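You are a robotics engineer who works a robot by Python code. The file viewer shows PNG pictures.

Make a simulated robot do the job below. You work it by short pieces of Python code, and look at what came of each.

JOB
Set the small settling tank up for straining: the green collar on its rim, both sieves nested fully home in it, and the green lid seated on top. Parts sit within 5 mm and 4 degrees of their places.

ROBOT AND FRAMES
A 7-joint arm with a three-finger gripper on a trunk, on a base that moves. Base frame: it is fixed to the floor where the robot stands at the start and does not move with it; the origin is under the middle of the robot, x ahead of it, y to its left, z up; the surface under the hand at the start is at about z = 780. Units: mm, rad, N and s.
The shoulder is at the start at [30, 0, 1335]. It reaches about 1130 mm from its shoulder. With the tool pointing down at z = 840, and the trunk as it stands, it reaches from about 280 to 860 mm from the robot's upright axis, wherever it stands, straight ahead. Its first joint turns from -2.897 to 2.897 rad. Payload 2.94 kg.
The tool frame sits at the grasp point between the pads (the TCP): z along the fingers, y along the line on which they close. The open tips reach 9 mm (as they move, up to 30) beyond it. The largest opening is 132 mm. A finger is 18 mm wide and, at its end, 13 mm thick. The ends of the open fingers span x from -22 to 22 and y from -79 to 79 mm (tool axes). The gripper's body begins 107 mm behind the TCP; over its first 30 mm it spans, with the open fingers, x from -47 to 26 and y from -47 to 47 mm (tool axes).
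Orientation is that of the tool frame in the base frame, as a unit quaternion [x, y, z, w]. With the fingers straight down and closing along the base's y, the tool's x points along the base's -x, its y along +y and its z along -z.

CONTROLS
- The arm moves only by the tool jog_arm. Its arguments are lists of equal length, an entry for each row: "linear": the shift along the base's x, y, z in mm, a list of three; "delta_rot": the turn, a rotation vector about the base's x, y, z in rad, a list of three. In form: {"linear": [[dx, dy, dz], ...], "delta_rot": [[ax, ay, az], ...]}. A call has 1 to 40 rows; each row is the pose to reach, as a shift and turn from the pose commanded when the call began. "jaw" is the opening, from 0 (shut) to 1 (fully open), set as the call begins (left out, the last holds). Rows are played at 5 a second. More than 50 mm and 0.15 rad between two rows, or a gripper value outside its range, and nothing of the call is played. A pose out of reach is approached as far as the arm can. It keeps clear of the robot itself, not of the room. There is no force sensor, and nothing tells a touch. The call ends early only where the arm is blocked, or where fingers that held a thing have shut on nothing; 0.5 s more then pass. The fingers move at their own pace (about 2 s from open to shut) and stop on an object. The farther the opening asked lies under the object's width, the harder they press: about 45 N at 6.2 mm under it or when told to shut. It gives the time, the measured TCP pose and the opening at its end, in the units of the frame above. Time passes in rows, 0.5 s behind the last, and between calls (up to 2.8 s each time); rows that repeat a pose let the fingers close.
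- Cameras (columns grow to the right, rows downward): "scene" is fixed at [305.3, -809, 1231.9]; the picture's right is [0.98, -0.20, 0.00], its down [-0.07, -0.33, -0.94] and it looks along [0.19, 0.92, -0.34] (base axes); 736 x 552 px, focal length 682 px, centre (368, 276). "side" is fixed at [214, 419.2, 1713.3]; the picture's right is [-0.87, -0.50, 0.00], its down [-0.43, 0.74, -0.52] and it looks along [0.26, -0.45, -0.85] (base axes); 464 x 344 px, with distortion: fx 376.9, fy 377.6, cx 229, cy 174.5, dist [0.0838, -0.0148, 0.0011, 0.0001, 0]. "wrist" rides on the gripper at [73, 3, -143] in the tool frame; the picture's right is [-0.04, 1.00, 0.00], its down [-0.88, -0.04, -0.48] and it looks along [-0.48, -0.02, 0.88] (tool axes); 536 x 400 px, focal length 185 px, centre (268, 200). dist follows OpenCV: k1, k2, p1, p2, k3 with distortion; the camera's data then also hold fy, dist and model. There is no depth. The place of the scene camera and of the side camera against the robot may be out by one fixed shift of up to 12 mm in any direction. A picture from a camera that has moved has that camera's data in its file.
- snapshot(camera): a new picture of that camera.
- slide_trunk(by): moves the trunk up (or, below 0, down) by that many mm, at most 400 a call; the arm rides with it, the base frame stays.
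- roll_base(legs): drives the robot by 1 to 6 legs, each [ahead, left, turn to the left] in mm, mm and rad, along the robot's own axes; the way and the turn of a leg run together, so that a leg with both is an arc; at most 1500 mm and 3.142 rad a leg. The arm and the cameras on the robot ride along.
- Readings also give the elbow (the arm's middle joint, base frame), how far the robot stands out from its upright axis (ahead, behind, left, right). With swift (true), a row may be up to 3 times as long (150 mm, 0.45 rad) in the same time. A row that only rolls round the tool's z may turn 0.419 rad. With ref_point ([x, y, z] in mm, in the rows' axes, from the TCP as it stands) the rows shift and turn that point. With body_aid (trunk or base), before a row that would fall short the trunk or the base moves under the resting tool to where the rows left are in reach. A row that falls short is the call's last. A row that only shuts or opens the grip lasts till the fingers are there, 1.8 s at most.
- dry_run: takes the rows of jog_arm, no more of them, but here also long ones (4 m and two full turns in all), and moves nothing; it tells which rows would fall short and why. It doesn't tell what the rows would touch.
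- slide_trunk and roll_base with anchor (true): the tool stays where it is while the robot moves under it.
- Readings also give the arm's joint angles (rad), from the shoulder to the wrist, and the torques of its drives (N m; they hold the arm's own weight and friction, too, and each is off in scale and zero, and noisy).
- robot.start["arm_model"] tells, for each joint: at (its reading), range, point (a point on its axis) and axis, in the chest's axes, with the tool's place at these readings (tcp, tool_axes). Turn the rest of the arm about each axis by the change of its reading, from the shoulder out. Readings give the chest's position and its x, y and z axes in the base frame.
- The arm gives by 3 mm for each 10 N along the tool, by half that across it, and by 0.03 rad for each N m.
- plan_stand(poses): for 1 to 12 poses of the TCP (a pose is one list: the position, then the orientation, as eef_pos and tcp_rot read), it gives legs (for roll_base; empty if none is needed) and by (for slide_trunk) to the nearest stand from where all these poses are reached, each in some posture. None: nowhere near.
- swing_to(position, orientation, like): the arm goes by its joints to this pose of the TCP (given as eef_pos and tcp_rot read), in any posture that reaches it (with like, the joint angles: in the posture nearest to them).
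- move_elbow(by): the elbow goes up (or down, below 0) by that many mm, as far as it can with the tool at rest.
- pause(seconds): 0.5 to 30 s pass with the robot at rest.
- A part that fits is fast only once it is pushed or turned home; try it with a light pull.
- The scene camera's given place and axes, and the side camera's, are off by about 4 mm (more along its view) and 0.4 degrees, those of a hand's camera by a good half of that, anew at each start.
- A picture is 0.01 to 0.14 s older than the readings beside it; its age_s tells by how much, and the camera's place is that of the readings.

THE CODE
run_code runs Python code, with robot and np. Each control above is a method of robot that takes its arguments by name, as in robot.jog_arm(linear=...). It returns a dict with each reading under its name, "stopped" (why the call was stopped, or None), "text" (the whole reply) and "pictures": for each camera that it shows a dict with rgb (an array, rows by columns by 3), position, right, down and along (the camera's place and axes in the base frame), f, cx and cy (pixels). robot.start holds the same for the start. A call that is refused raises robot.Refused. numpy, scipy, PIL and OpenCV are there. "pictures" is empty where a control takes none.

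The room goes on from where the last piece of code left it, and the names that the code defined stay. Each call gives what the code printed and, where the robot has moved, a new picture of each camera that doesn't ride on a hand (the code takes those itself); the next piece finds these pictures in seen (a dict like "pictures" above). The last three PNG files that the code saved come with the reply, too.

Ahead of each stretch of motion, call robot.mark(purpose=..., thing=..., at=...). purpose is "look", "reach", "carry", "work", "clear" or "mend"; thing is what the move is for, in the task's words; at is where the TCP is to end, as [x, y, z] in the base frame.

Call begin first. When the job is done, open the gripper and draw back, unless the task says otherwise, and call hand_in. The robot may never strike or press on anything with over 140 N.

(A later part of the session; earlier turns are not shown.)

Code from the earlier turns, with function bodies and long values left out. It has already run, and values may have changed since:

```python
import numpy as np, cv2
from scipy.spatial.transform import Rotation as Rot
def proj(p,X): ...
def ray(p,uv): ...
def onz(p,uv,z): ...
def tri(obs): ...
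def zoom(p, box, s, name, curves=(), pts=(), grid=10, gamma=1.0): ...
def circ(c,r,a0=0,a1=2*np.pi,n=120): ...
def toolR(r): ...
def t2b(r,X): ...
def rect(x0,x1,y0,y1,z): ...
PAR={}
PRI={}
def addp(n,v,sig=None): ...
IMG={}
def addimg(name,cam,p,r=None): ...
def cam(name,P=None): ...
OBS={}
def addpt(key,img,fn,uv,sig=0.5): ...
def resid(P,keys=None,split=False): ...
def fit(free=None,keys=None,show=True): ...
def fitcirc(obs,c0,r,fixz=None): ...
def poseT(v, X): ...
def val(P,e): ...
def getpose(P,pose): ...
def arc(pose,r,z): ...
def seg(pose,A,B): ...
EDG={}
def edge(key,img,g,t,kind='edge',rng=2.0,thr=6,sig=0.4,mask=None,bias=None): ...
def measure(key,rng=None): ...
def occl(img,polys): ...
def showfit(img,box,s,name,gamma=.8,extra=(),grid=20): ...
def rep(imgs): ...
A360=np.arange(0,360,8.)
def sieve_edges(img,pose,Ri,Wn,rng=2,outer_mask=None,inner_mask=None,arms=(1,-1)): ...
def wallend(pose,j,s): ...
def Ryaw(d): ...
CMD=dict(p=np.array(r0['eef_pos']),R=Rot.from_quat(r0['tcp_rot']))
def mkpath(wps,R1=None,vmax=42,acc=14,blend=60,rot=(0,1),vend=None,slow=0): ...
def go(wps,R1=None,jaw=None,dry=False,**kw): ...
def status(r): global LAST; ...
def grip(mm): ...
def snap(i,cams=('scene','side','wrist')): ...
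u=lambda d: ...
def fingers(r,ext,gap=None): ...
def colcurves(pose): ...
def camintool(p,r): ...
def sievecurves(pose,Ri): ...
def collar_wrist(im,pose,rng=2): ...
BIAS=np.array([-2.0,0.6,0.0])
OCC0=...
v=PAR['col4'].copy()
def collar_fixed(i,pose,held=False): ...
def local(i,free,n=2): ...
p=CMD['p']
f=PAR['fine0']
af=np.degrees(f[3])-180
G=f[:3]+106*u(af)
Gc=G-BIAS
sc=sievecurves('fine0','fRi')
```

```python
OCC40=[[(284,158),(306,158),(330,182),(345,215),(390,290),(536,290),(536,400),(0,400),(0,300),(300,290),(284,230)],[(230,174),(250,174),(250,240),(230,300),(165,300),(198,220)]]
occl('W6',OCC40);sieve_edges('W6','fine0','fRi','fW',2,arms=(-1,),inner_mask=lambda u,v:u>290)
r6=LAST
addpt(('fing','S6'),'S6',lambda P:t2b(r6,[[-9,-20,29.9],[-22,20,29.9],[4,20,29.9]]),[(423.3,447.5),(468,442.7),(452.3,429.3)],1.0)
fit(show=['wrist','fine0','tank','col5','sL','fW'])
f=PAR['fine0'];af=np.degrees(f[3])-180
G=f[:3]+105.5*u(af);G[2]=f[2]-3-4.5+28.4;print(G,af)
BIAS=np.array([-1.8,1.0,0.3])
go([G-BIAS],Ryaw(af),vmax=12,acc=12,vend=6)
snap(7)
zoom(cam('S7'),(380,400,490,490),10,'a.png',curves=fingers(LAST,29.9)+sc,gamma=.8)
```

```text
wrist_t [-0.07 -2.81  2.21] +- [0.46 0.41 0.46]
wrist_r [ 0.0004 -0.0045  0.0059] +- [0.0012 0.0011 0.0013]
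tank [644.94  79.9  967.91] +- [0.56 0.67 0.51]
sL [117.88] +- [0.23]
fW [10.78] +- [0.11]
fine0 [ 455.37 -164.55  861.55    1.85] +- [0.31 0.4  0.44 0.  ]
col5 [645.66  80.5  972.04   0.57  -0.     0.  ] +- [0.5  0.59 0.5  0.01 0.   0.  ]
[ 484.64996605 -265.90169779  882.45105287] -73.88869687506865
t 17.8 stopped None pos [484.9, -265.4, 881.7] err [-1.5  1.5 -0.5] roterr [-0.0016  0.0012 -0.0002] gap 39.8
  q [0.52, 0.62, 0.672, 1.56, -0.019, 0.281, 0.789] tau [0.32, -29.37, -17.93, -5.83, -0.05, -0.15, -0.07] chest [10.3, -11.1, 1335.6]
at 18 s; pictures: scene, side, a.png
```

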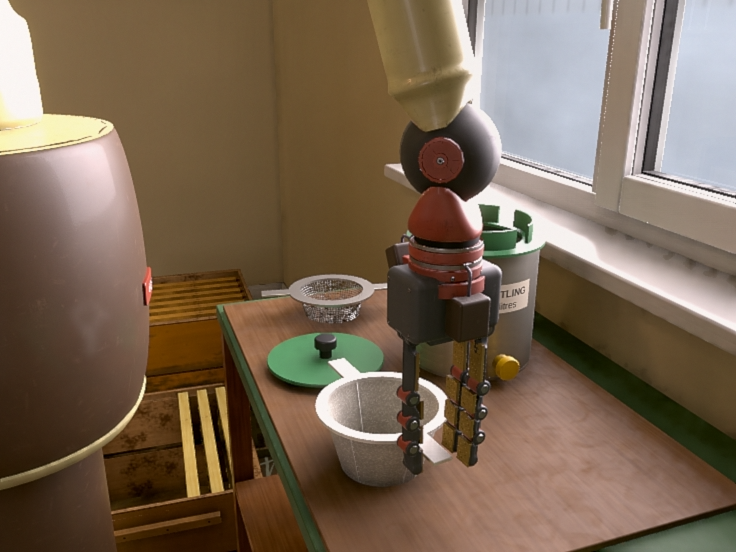

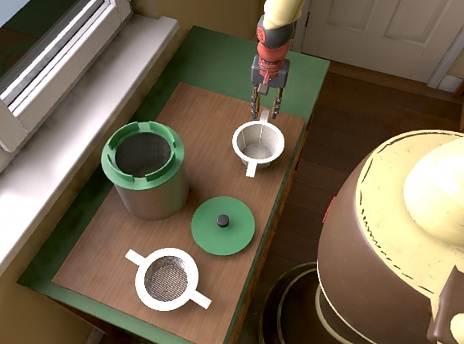

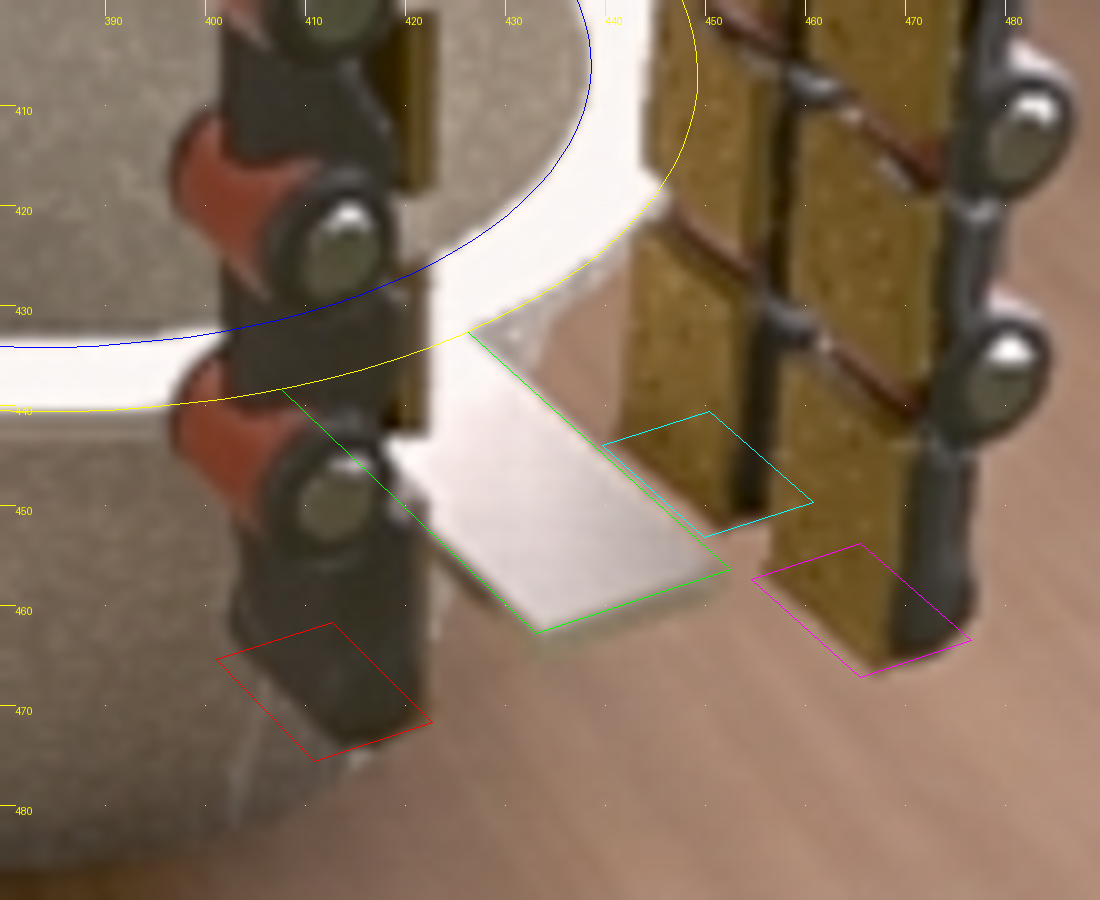

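```python
grip(13)
snap(8);r8=LAST
zoom(cam('S8'),(300,340,500,500),6,'a.png',curves=fingers(LAST,28.4)+sc,gamma=.8)
zoom(cam('W8'),(140,0,400,260),4,'b.png',curves=fingers(LAST,28.4)+sc,gamma=1,grid=20)
```

```text
t 19.4 stopped None pos [483.4, -266.7, 882.0] err [-3.   0.2 -0.2] roterr [ 0.0024  0.0032 -0.0002] gap 22.0
  q [0.522, 0.623, 0.668, 1.555, -0.01, 0.286, 0.778] tau [0.03, -28.69, -17.96, -5.7, -0.11, -0.16, 0.03] chest [10.2, -11.1, 1335.6]
at 19 s; pictures: scene, side, a.png, b.png
```

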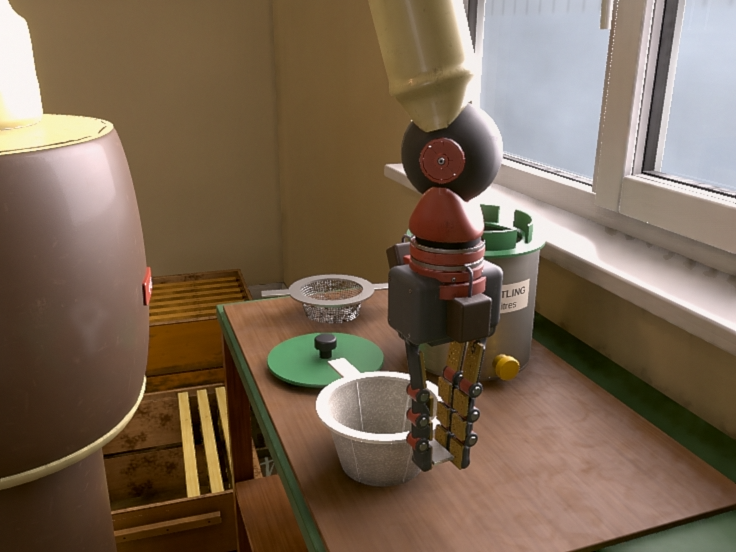

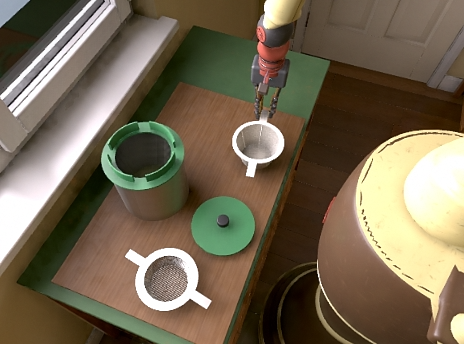

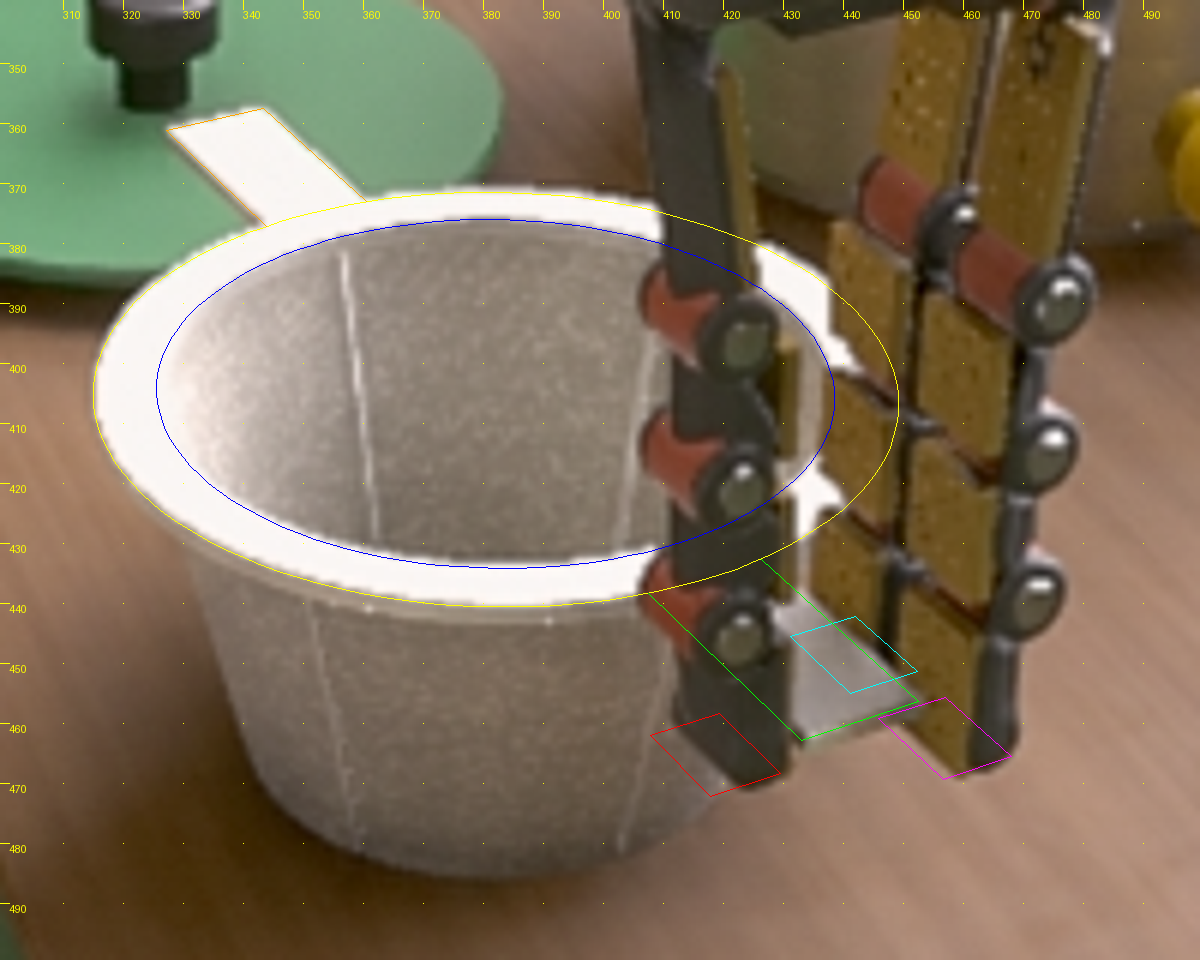

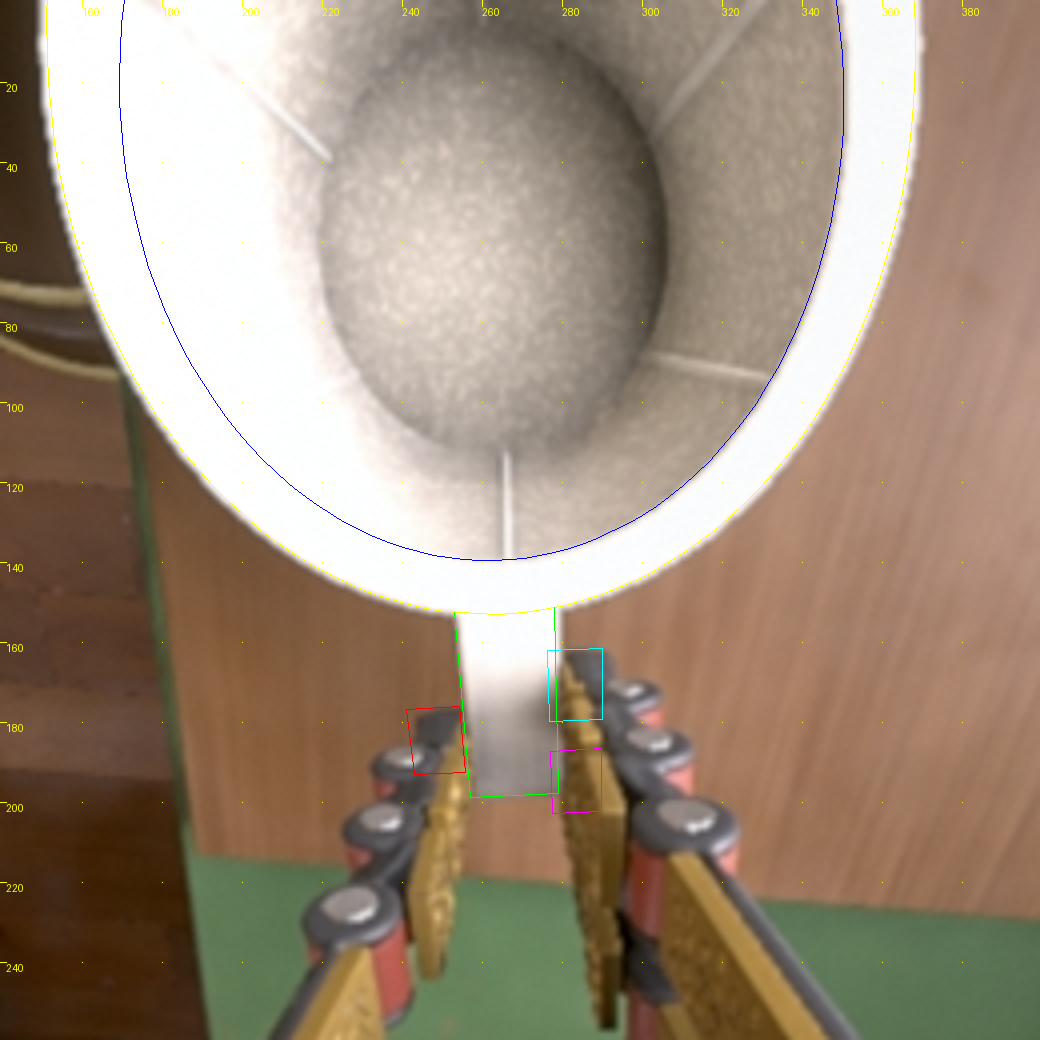

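```python
c=PAR['col5'];an=np.degrees(c[3])-90;print(an)
Gp=c[:3]+105.5*u(an);Gp[2]=1001
robot.mark(purpose='carry',thing='fine sieve',at=Gp.round(1).tolist())
p=CMD['p'];Gc=Gp-BIAS
m=p+(Gc-p)*.38;m[2]=1112
go([p+[0,0,150],m],Ryaw(an),blend=90,vmax=36,acc=10,vend=14,rot=(.25,1))
snap(9)
def carry(v,ra,rb):
    Ra,Rb=toolR(ra),toolR(rb);dR=Rb@Ra.T
    o=np.r_[v,0,0][:6].copy();o[:3]=dR@(v[:3]-ra['eef_pos'])+rb['eef_pos']
    R=dR@Rot.from_rotvec([o[4],o[5],0]).as_matrix()@Rot.from_euler('z',v[3]).as_matrix()
    o[3]=v[3]+Rot.from_matrix(dR).as_rotvec()[2];o[4],o[5]=-R[1,2],R[0,2];return o
addp('fine9',carry(PAR['fine0'],r8,LAST));print(PAR['fine9'])
sc=sievecurves('fine9','fRi')
zoom(cam('S9'),(320,60,580,290),4,'a.png',curves=sc,gamma=.8,grid=20)
zoom(cam('W9'),(140,0,400,260),4,'b.png',curves=sc,gamma=1,grid=20)
```

```text
-57.56713756547197
t 22.0 stopped None pos [568.4, -168.9, 1113.3] err [-0.7  0.2  1.3] roterr [-0.0019 -0.0035 -0.0031] gap 22.0
  q [0.29, 0.3, 0.494, 1.655, -0.01, 0.681, 0.726] tau [0.58, -26.39, -20.62, -10.65, -0.04, 0.08, -0.02] chest [9.4, -10.2, 1335.8]
[ 513.20223178  -78.65004372 1092.14823192    2.13400537   -0.00335085   -0.00724183]
at 22 s; pictures: scene, side, a.png, b.png
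```

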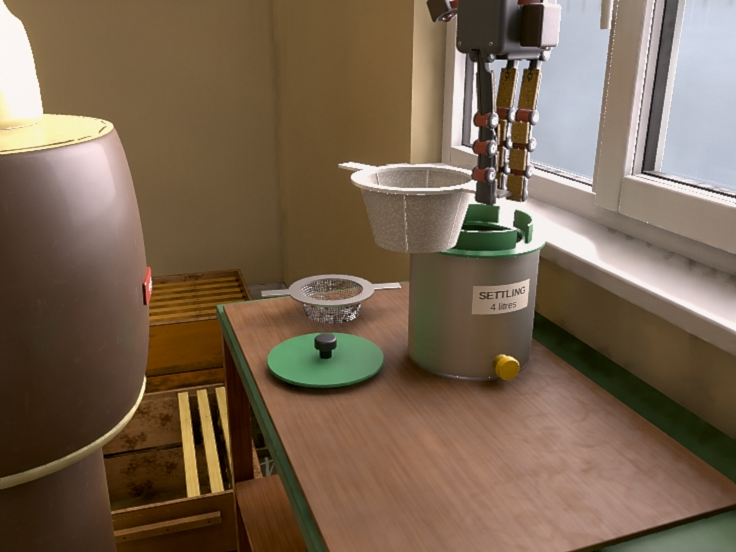

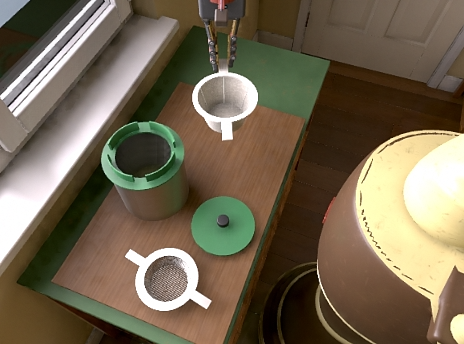

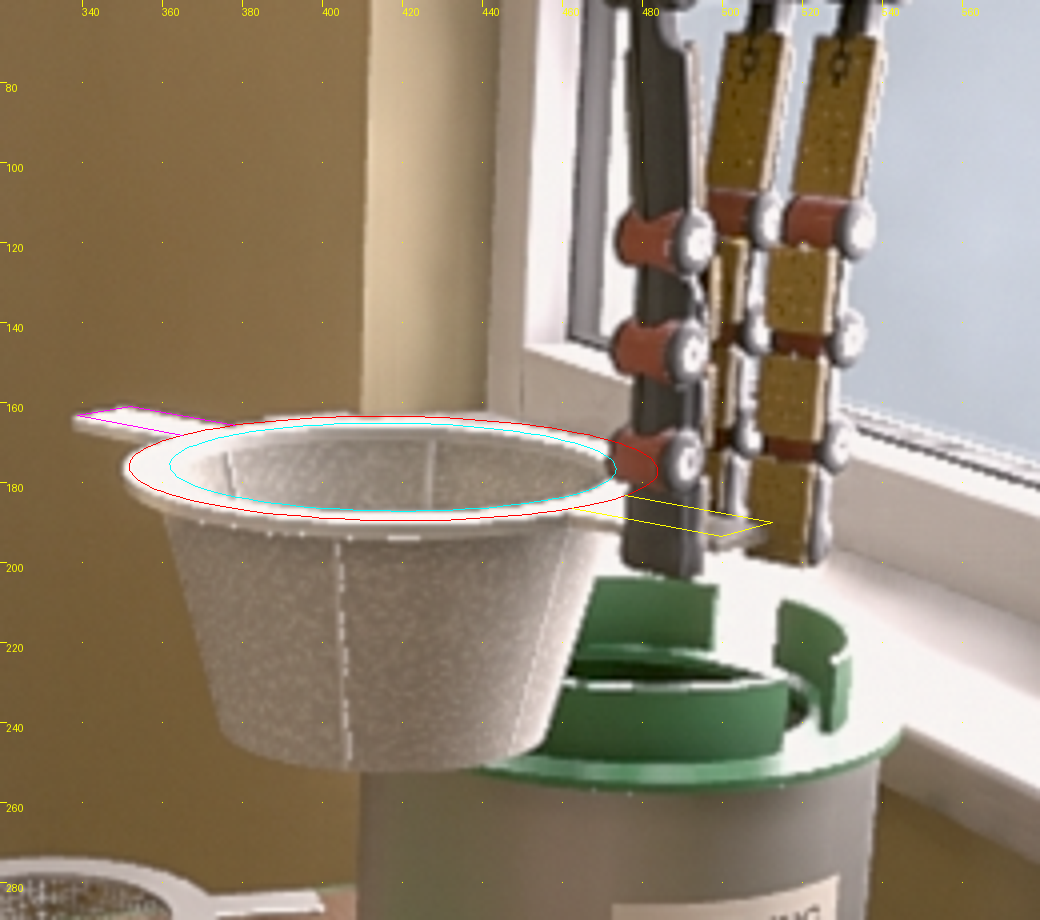

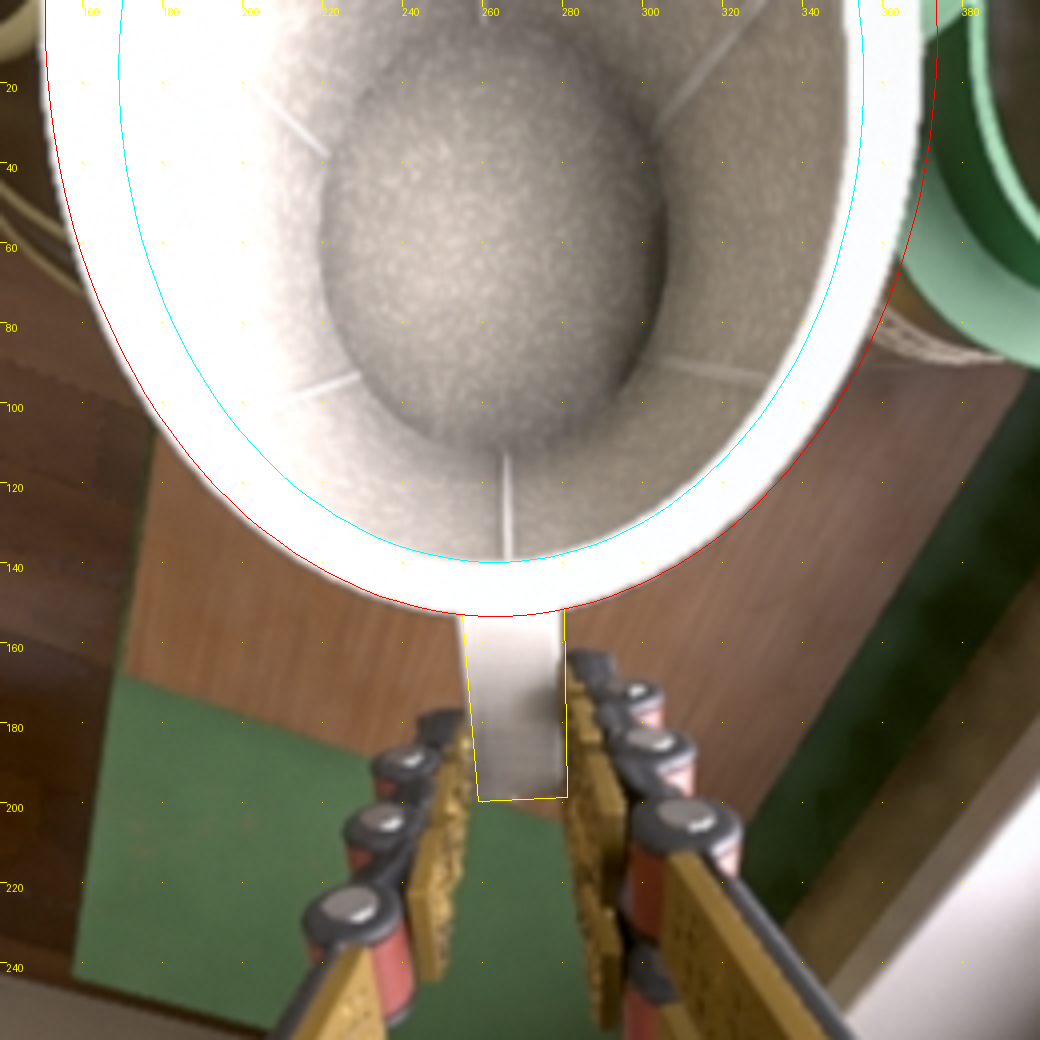

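```python
addp('col9',PAR['col5'][:4])
def endlines(pose):
    return [poseT(PAR[pose],[[77.7*np.cos(a),77.7*np.sin(a),z] for z in(0,26.2)]) for a in np.radians([90*j+s*10.47 for j in range(4) for s in(-1,1)])]
zoom(cam('S9'),(440,190,555,265),12,'a.png',curves=colcurves('col9')+endlines('col9'),gamma=.8)
zoom(cam('D9'),(95,112,190,195),13,'b.png',curves=colcurves('col9')+endlines('col9'),gamma=.8)
zoom(cam('W9'),(350,0,536,120),7,'c.png',curves=colcurves('col9')+endlines('col9'),gamma=.8)
```

```text
at 22 s; pictures: a.png, b.png, c.png
```

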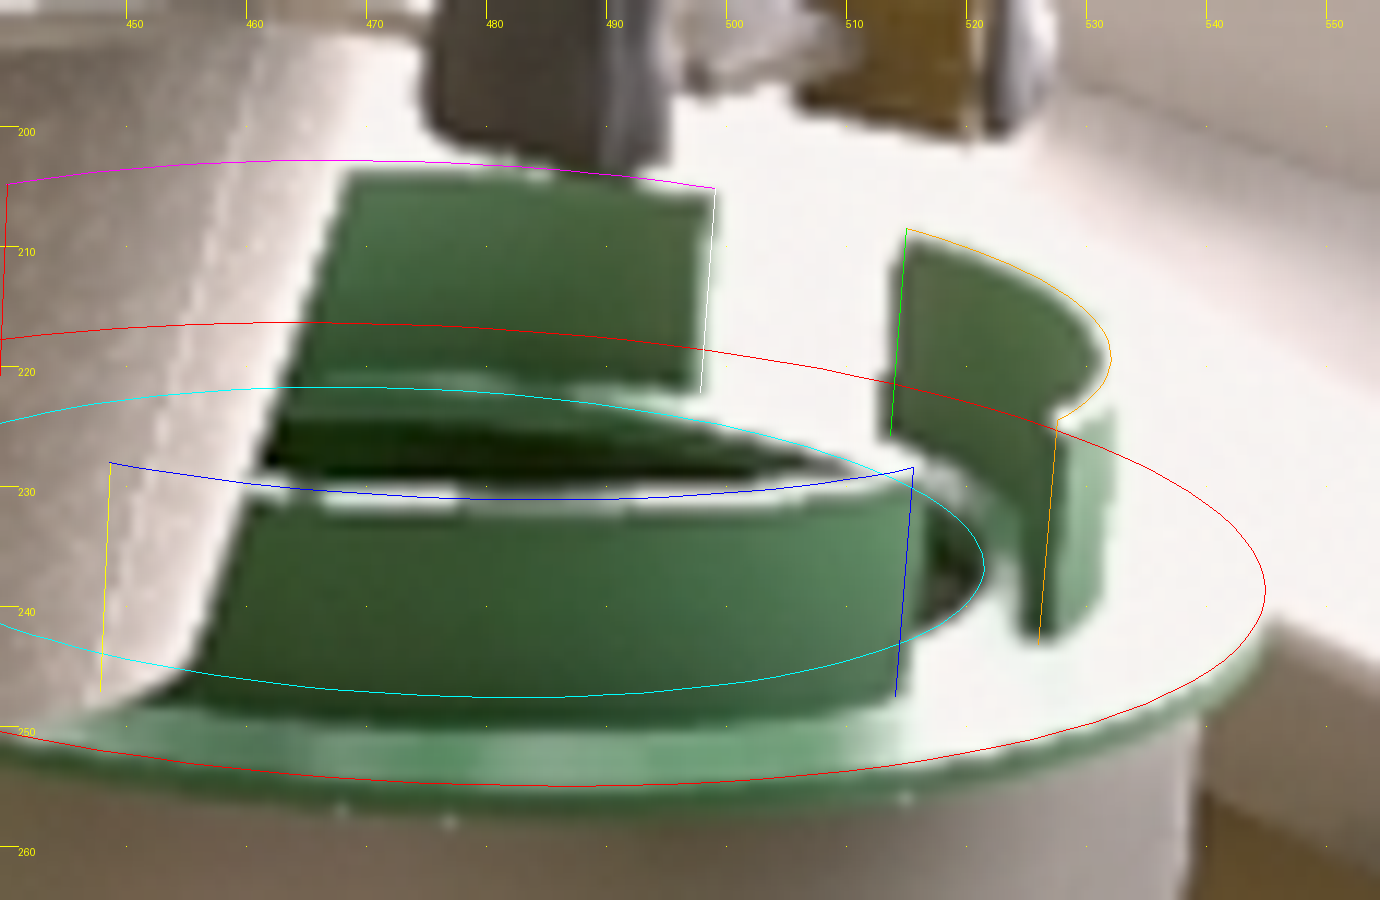

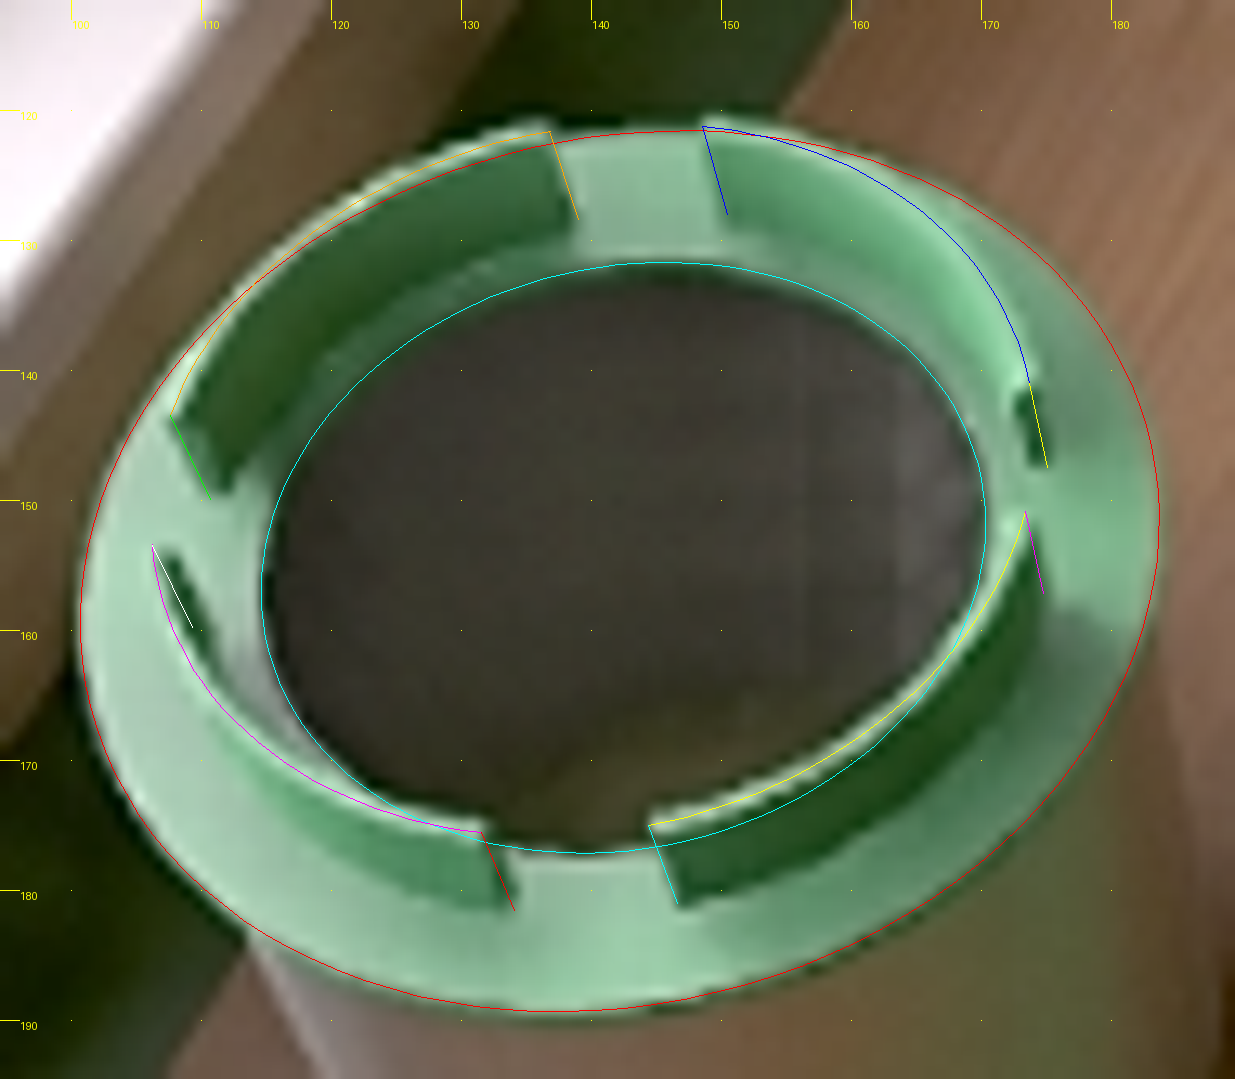

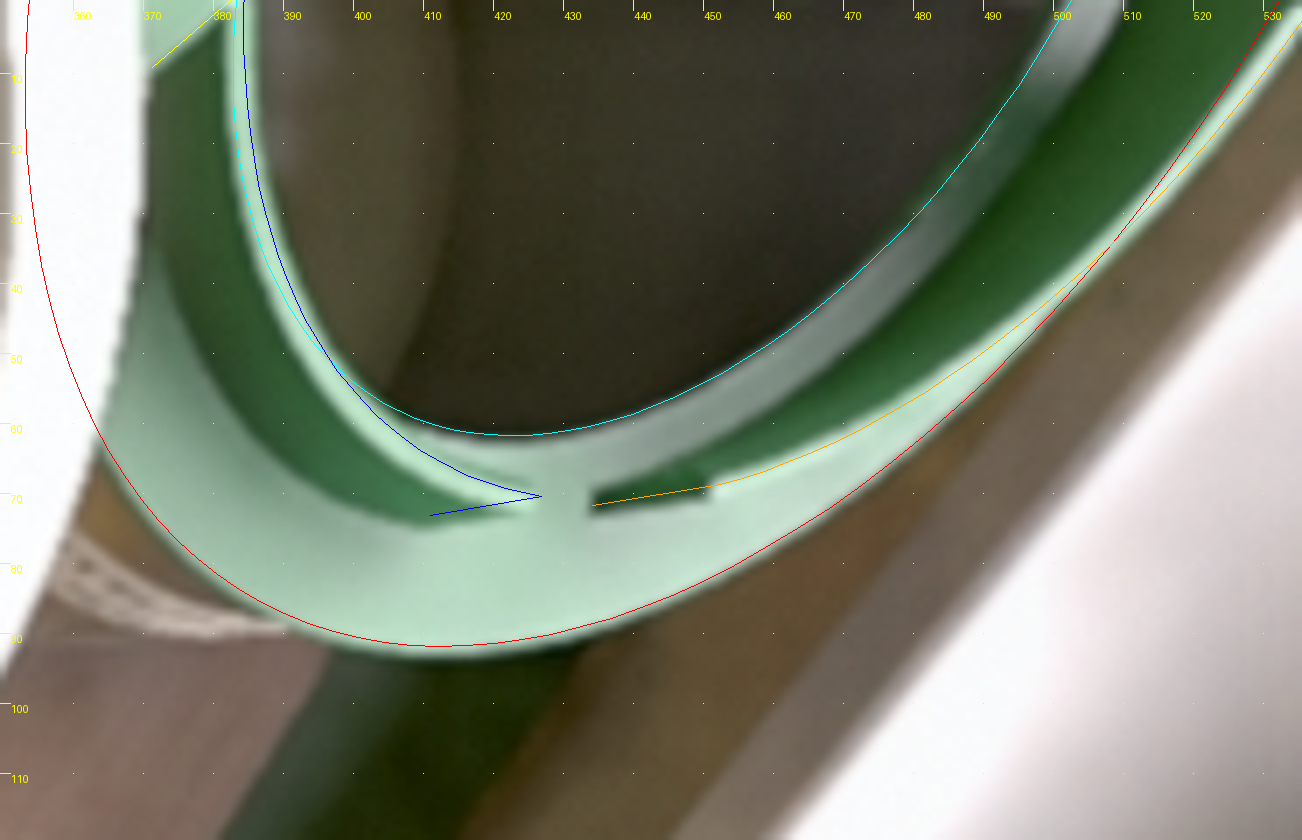

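```python
r9=LAST
BIAS=np.array([-1.7,0.7,0.4]);Gc=Gp-BIAS
go([[Gc[0],Gc[1],1116],[Gc[0],Gc[1],1031]],blend=50,vmax=34,acc=11,vend=7)
snap(10)
addp('fine10',carry(PAR['fine0'],IMG['W7']['r'],LAST));print(PAR['fine10'],PAR['col9'])
sc=sievecurves('fine10','fRi');cc=colcurves('col9')+endlines('col9')
zoom(cam('S10'),(390,150,570,280),7,'a.png',curves=sc,gamma=1,grid=20)
zoom(cam('W10'),(120,0,420,240),4,'b.png',curves=sc+cc,gamma=1,grid=20)
zoom(cam('D10'),(90,90,195,200),10,'c.png',curves=sc,gamma=1)
```

```text
t 25.1 stopped None pos [701.5, -9.5, 1031.9] err [-2.4 -0.3  0.9] roterr [-0.0019 -0.0035 -0.0031] gap 22.0
  q [-0.002, 0.648, 0.44, 1.314, -0.014, 0.73, 1.021] tau [0.09, -33.52, -23.07, -11.07, -0.03, 0.05, 0.0] chest [9.4, -9.5, 1335.7]
[ 645.15775381   79.15218498 1011.50820205    2.13400929   -0.00006058   -0.00421174] [645.66377198  80.49679179 972.04103159   0.56606024]
at 25 s; pictures: scene, side, a.png, b.png, c.png
```

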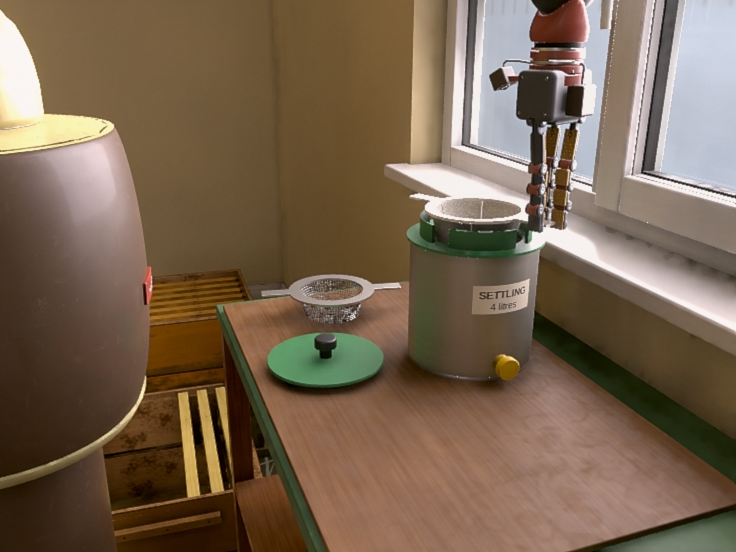

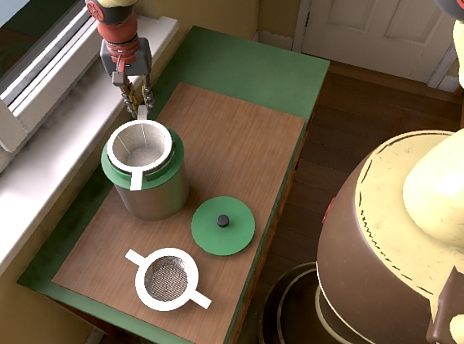

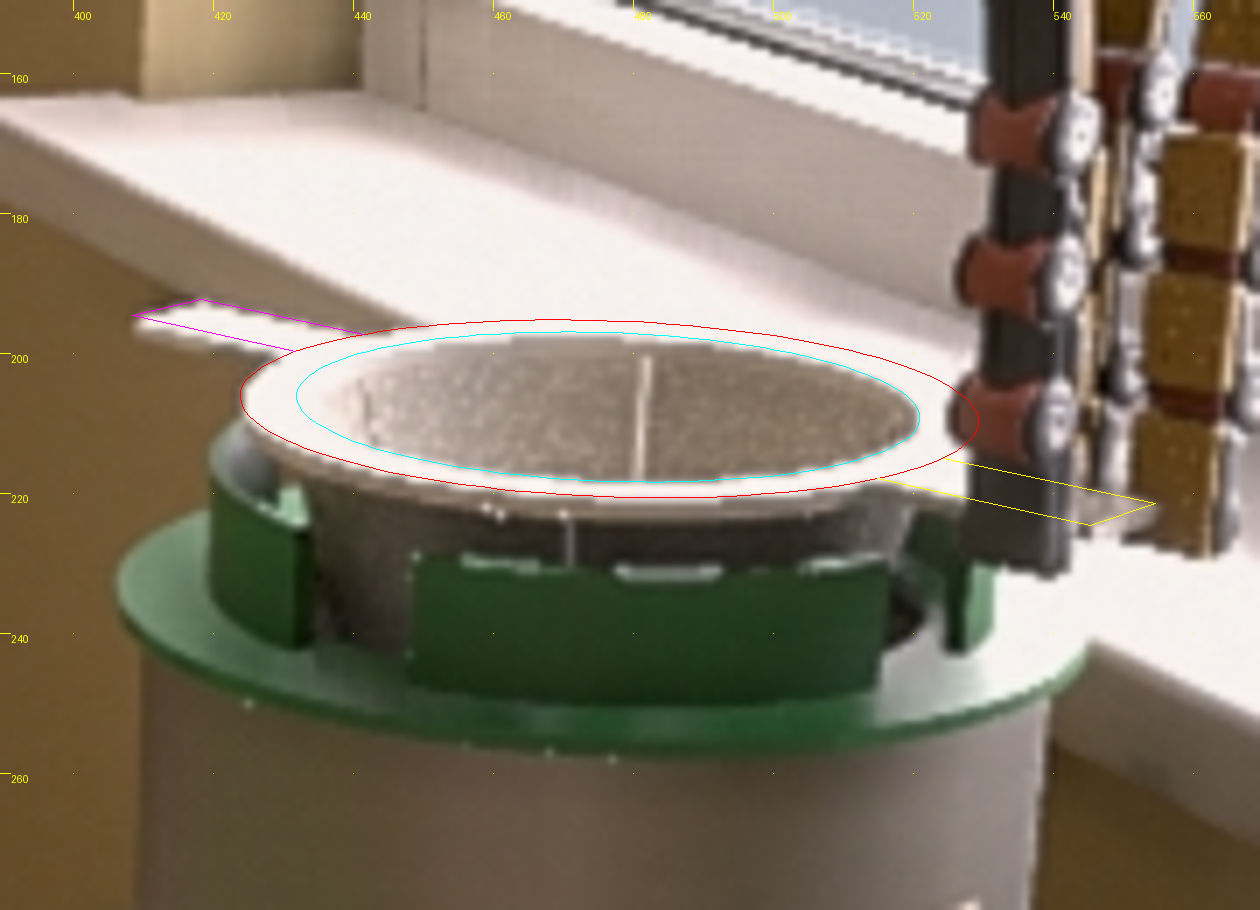

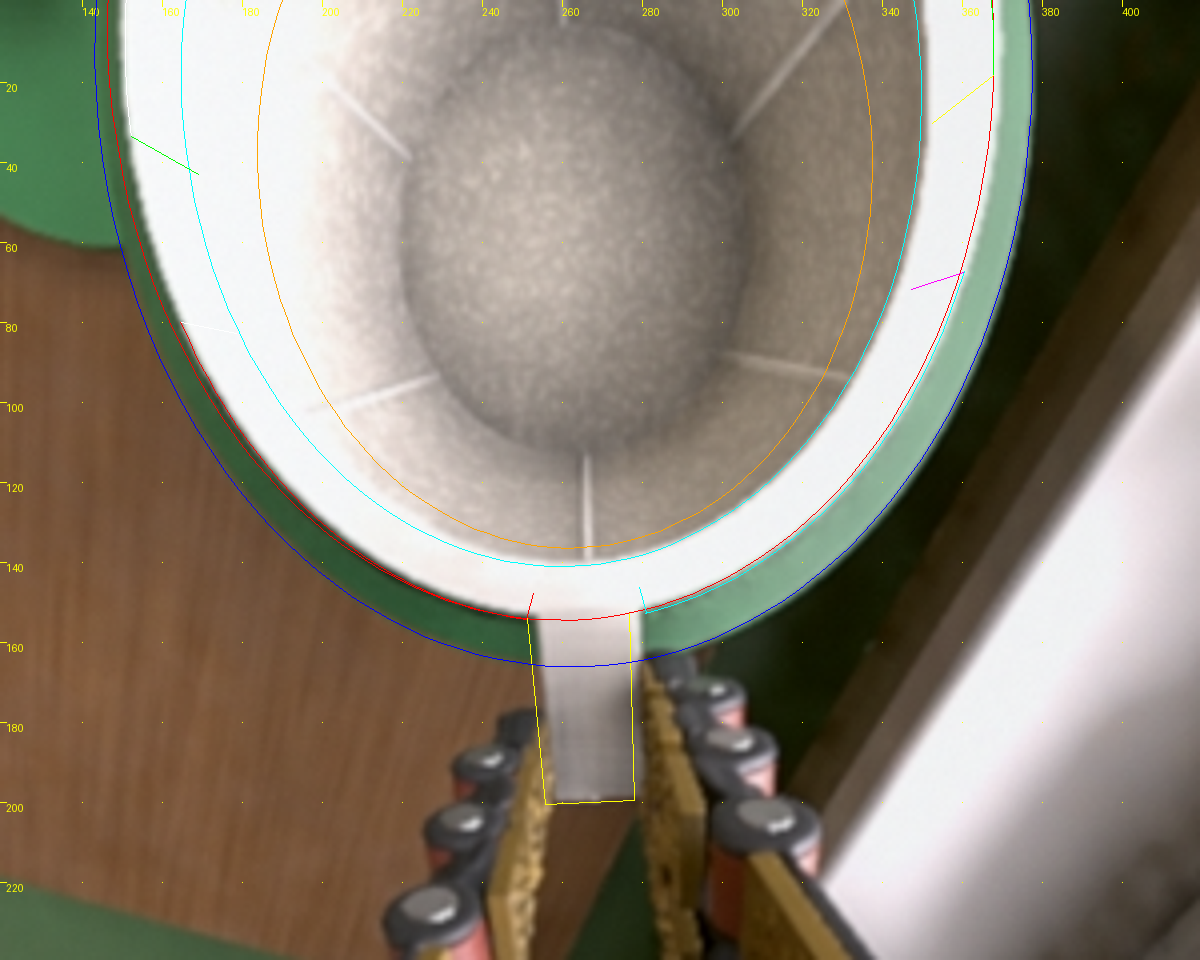

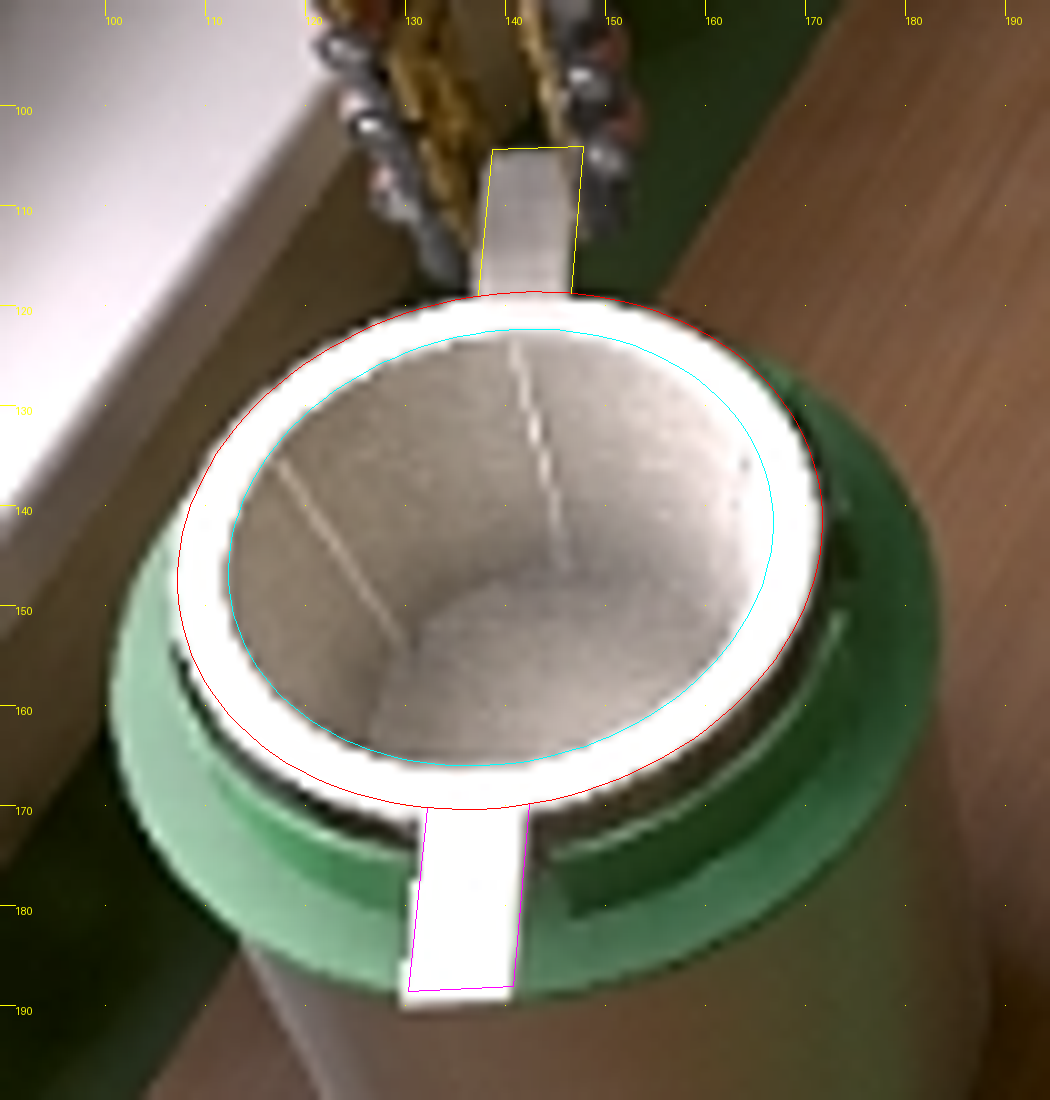

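```python
OCC22=[[(278,159),(298,159),(318,182),(332,215),(380,290),(536,290),(536,400),(0,400),(0,300),(170,300),(210,220),(240,174),(257,174),(257,204),(278,204)]]
occl('W10',OCC22);occl('S10',[[(522,150),(580,150),(580,236),(522,236)]]);occl('D10',[[(118,90),(156,90),(156,117),(118,117)]])
sieve_edges('W10','fine10','fRi','fW',4,arms=(),inner_mask=lambda u,v:u>290)
sieve_edges('D10','fine10','fRi','fW',2,arms=(1,),inner_mask=lambda u,v:u<150)
sieve_edges('S10','fine10','fRi','fW',2,arms=(),inner_mask=lambda u,v:u>445,outer_mask=lambda u,v:(v>210)|(u<430))
edge(('flange','W10'),'W10',arc('col9','cRf',0),np.arange(0,360,5),'edge',2.5,thr=4)
edge(('flange','W9'),'W9',arc('col9','cRf',0),np.arange(0,360,4),'down',2.5,thr=4,mask=lambda u,v:(v>62)&(u>392))
collar_fixed(9,'col9');collar_fixed(6,'col9')
for k in[('flange','S6'),('flange','S9')]: OBS.pop(k,None);EDG.pop(k)
edge(('flange','S10'),'S10',arc('col9','cRf',0),A360,'edge',1.5,mask=lambda u,v:((v>243)|(u<417)))
def endedge(im,pose,j,s,rng=1.5):
    f=lambda P,z:[P['cRw'][0]*np.cos(np.radians(90*j+s*P['cN%d'%(j%2)][0])),P['cRw'][0]*np.sin(np.radians(90*j+s*P['cN%d'%(j%2)][0])),z]
    edge(('end',j,s,im),im,seg(pose,lambda P:f(P,3),lambda P:f(P,14)),np.linspace(0,1,3),'edge',rng,thr=4)
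for im in('D6','D9'):
    for j in(1,3):
        for s in(1,-1): endedge(im,'col9',j,s)
fit(show=False)
for k in EDG: measure(k,1.2)
fit(show=['wrist','W10','W9','col9','fine10','tank','cN','sRo','cRw','cT'])
rep(['W10','S10','D10'])
d=PAR['fine10'][:3]-PAR['col9'][:3];print(d,np.degrees(PAR['fine10'][3:]),np.degrees(PAR['col9'][3]))
```

```text
wrist_t [-0.15 -2.81  2.15] +- [0.43 0.4  0.45]
wrist_r [ 0.0006 -0.0046  0.0056] +- [0.0011 0.001  0.0012]
tank [644.9   79.81 967.81] +- [0.52 0.58 0.49]
cRw [77.7] +- [0.1]
cN0 [10.44] +- [0.16]
cN1 [9.99] +- [0.13]
sRo [72.68] +- [0.11]
cT [3.18] +- [0.09]
W9_t [ 0.09 -0.15 -0.18] +- [0.37 0.35 0.37]
W9_r [ 0.0009  0.0008 -0.0001] +- [0.0013 0.0013 0.0013]
col9 [646.17  80.14 971.61   0.58] +- [0.48 0.51 0.47 0.  ]
W10_t [-0.16  0.12 -0.08] +- [0.32 0.31 0.29]
W10_r [-0.0005 -0.0007 -0.0005] +- [0.0013 0.0013 0.0014]
fine10 [ 645.96   80.27 1010.3     2.13   -0.01   -0.01] +- [0.46 0.5  0.46 0.   0.   0.  ]
('fine10', 'o', 0, 'W10') 16 mean -0.03 rms 0.11 | ('fine10', 'o', 1, 'W10') 16 mean 0.11 rms 0.17 | ('fine10', 'i', 'W10') 12 mean -0.06 rms 0.13 | ('fine10', 'o', 0, 'D10') 26 mean 0.04 rms 0.11 | ('fine10', 'o', 1, 'D10') 25 mean -0.13 rms 0.25 | ('fine10', 'i', 'D10') 28 mean -0.03 rms 0.18 | ('fine10', 'a', 1, 'D10') 6 mean -0.11 rms 0.27 | ('fine10', 'b', 1, 'D10') 6 mean -0.11 rms 0.18 | ('fine10', 'e', 1, 'D10') 3 mean -0.24 rms 0.25 | ('fine10', 'o', 0, 'S10') 26 mean -0.02 rms 0.22 | ('fine10', 'i', 'S10') 34 mean 0.01 rms 0.23 | ('flange', 'W10') 41 mean 0.01 rms 0.29 | ('flange', 'S10') 19 mean -0.04 rms 0.09 | 
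[-0.21119634  0.12942857 38.68249795] [122.31425708  -0.44122367  -0.42478785] 33.12835557191736
at 25 s; pictures: none, as the robot has not moved
```

```python
def seatmove(pose,an_now,dyaw,pitch,dz):
    d=PAR['col9'][:3]-PAR[pose][:3];d[2]=0
    inward=-u(an_now)
    dR=Rot.from_rotvec(np.cross([0,0,1],inward)*np.radians(pitch))*Rot.from_euler('z',dyaw,degrees=True)
    sh=d+u(an_now+90)*np.radians(dyaw)*105.5+inward*np.radians(pitch)*21
    p=CMD['p'];print('shift',sh.round(2))
    return go([p+sh+[0,0,-7],p+sh+[0,0,-dz]],dR*CMD['R'],vmax=7,acc=10,vend=4,blend=3,rot=(0,.4))
seatmove('fine10',an,0.6,0.9,30.8)
snap(11)
addp('fine11',carry(PAR['fine10'],IMG['W10']['r'],LAST));print(PAR['fine11'])
sc=sievecurves('fine11','fRi');cc=colcurves('col9')
zoom(cam('S11'),(390,170,570,290),7,'a.png',curves=sc[2:]+cc[:1],gamma=1,grid=20)
zoom(cam('W11'),(90,0,450,240),4,'b.png',curves=cc[:1],gamma=1,grid=20)
zoom(cam('D11'),(90,90,195,205),10,'c.png',gamma=1)
```

```text
shift [0.97 0.74 0.  ]
t 26.6 stopped None pos [703.9, -7.6, 1002.0] err [-1.   0.9  1.8] roterr [ 0.004  -0.0002  0.0044] gap 22.0
  q [-0.007, 0.689, 0.454, 1.293, -0.03, 0.686, 1.021] tau [-0.31, -31.81, -21.0, -9.47, 0.12, 0.23, 0.0] chest [9.2, -9.7, 1335.8]
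[646.87656825  81.00230868 979.45201303   2.15265225  -0.01491795  -0.01267363]
at 27 s; pictures: scene, side, a.png, b.png, c.png
```

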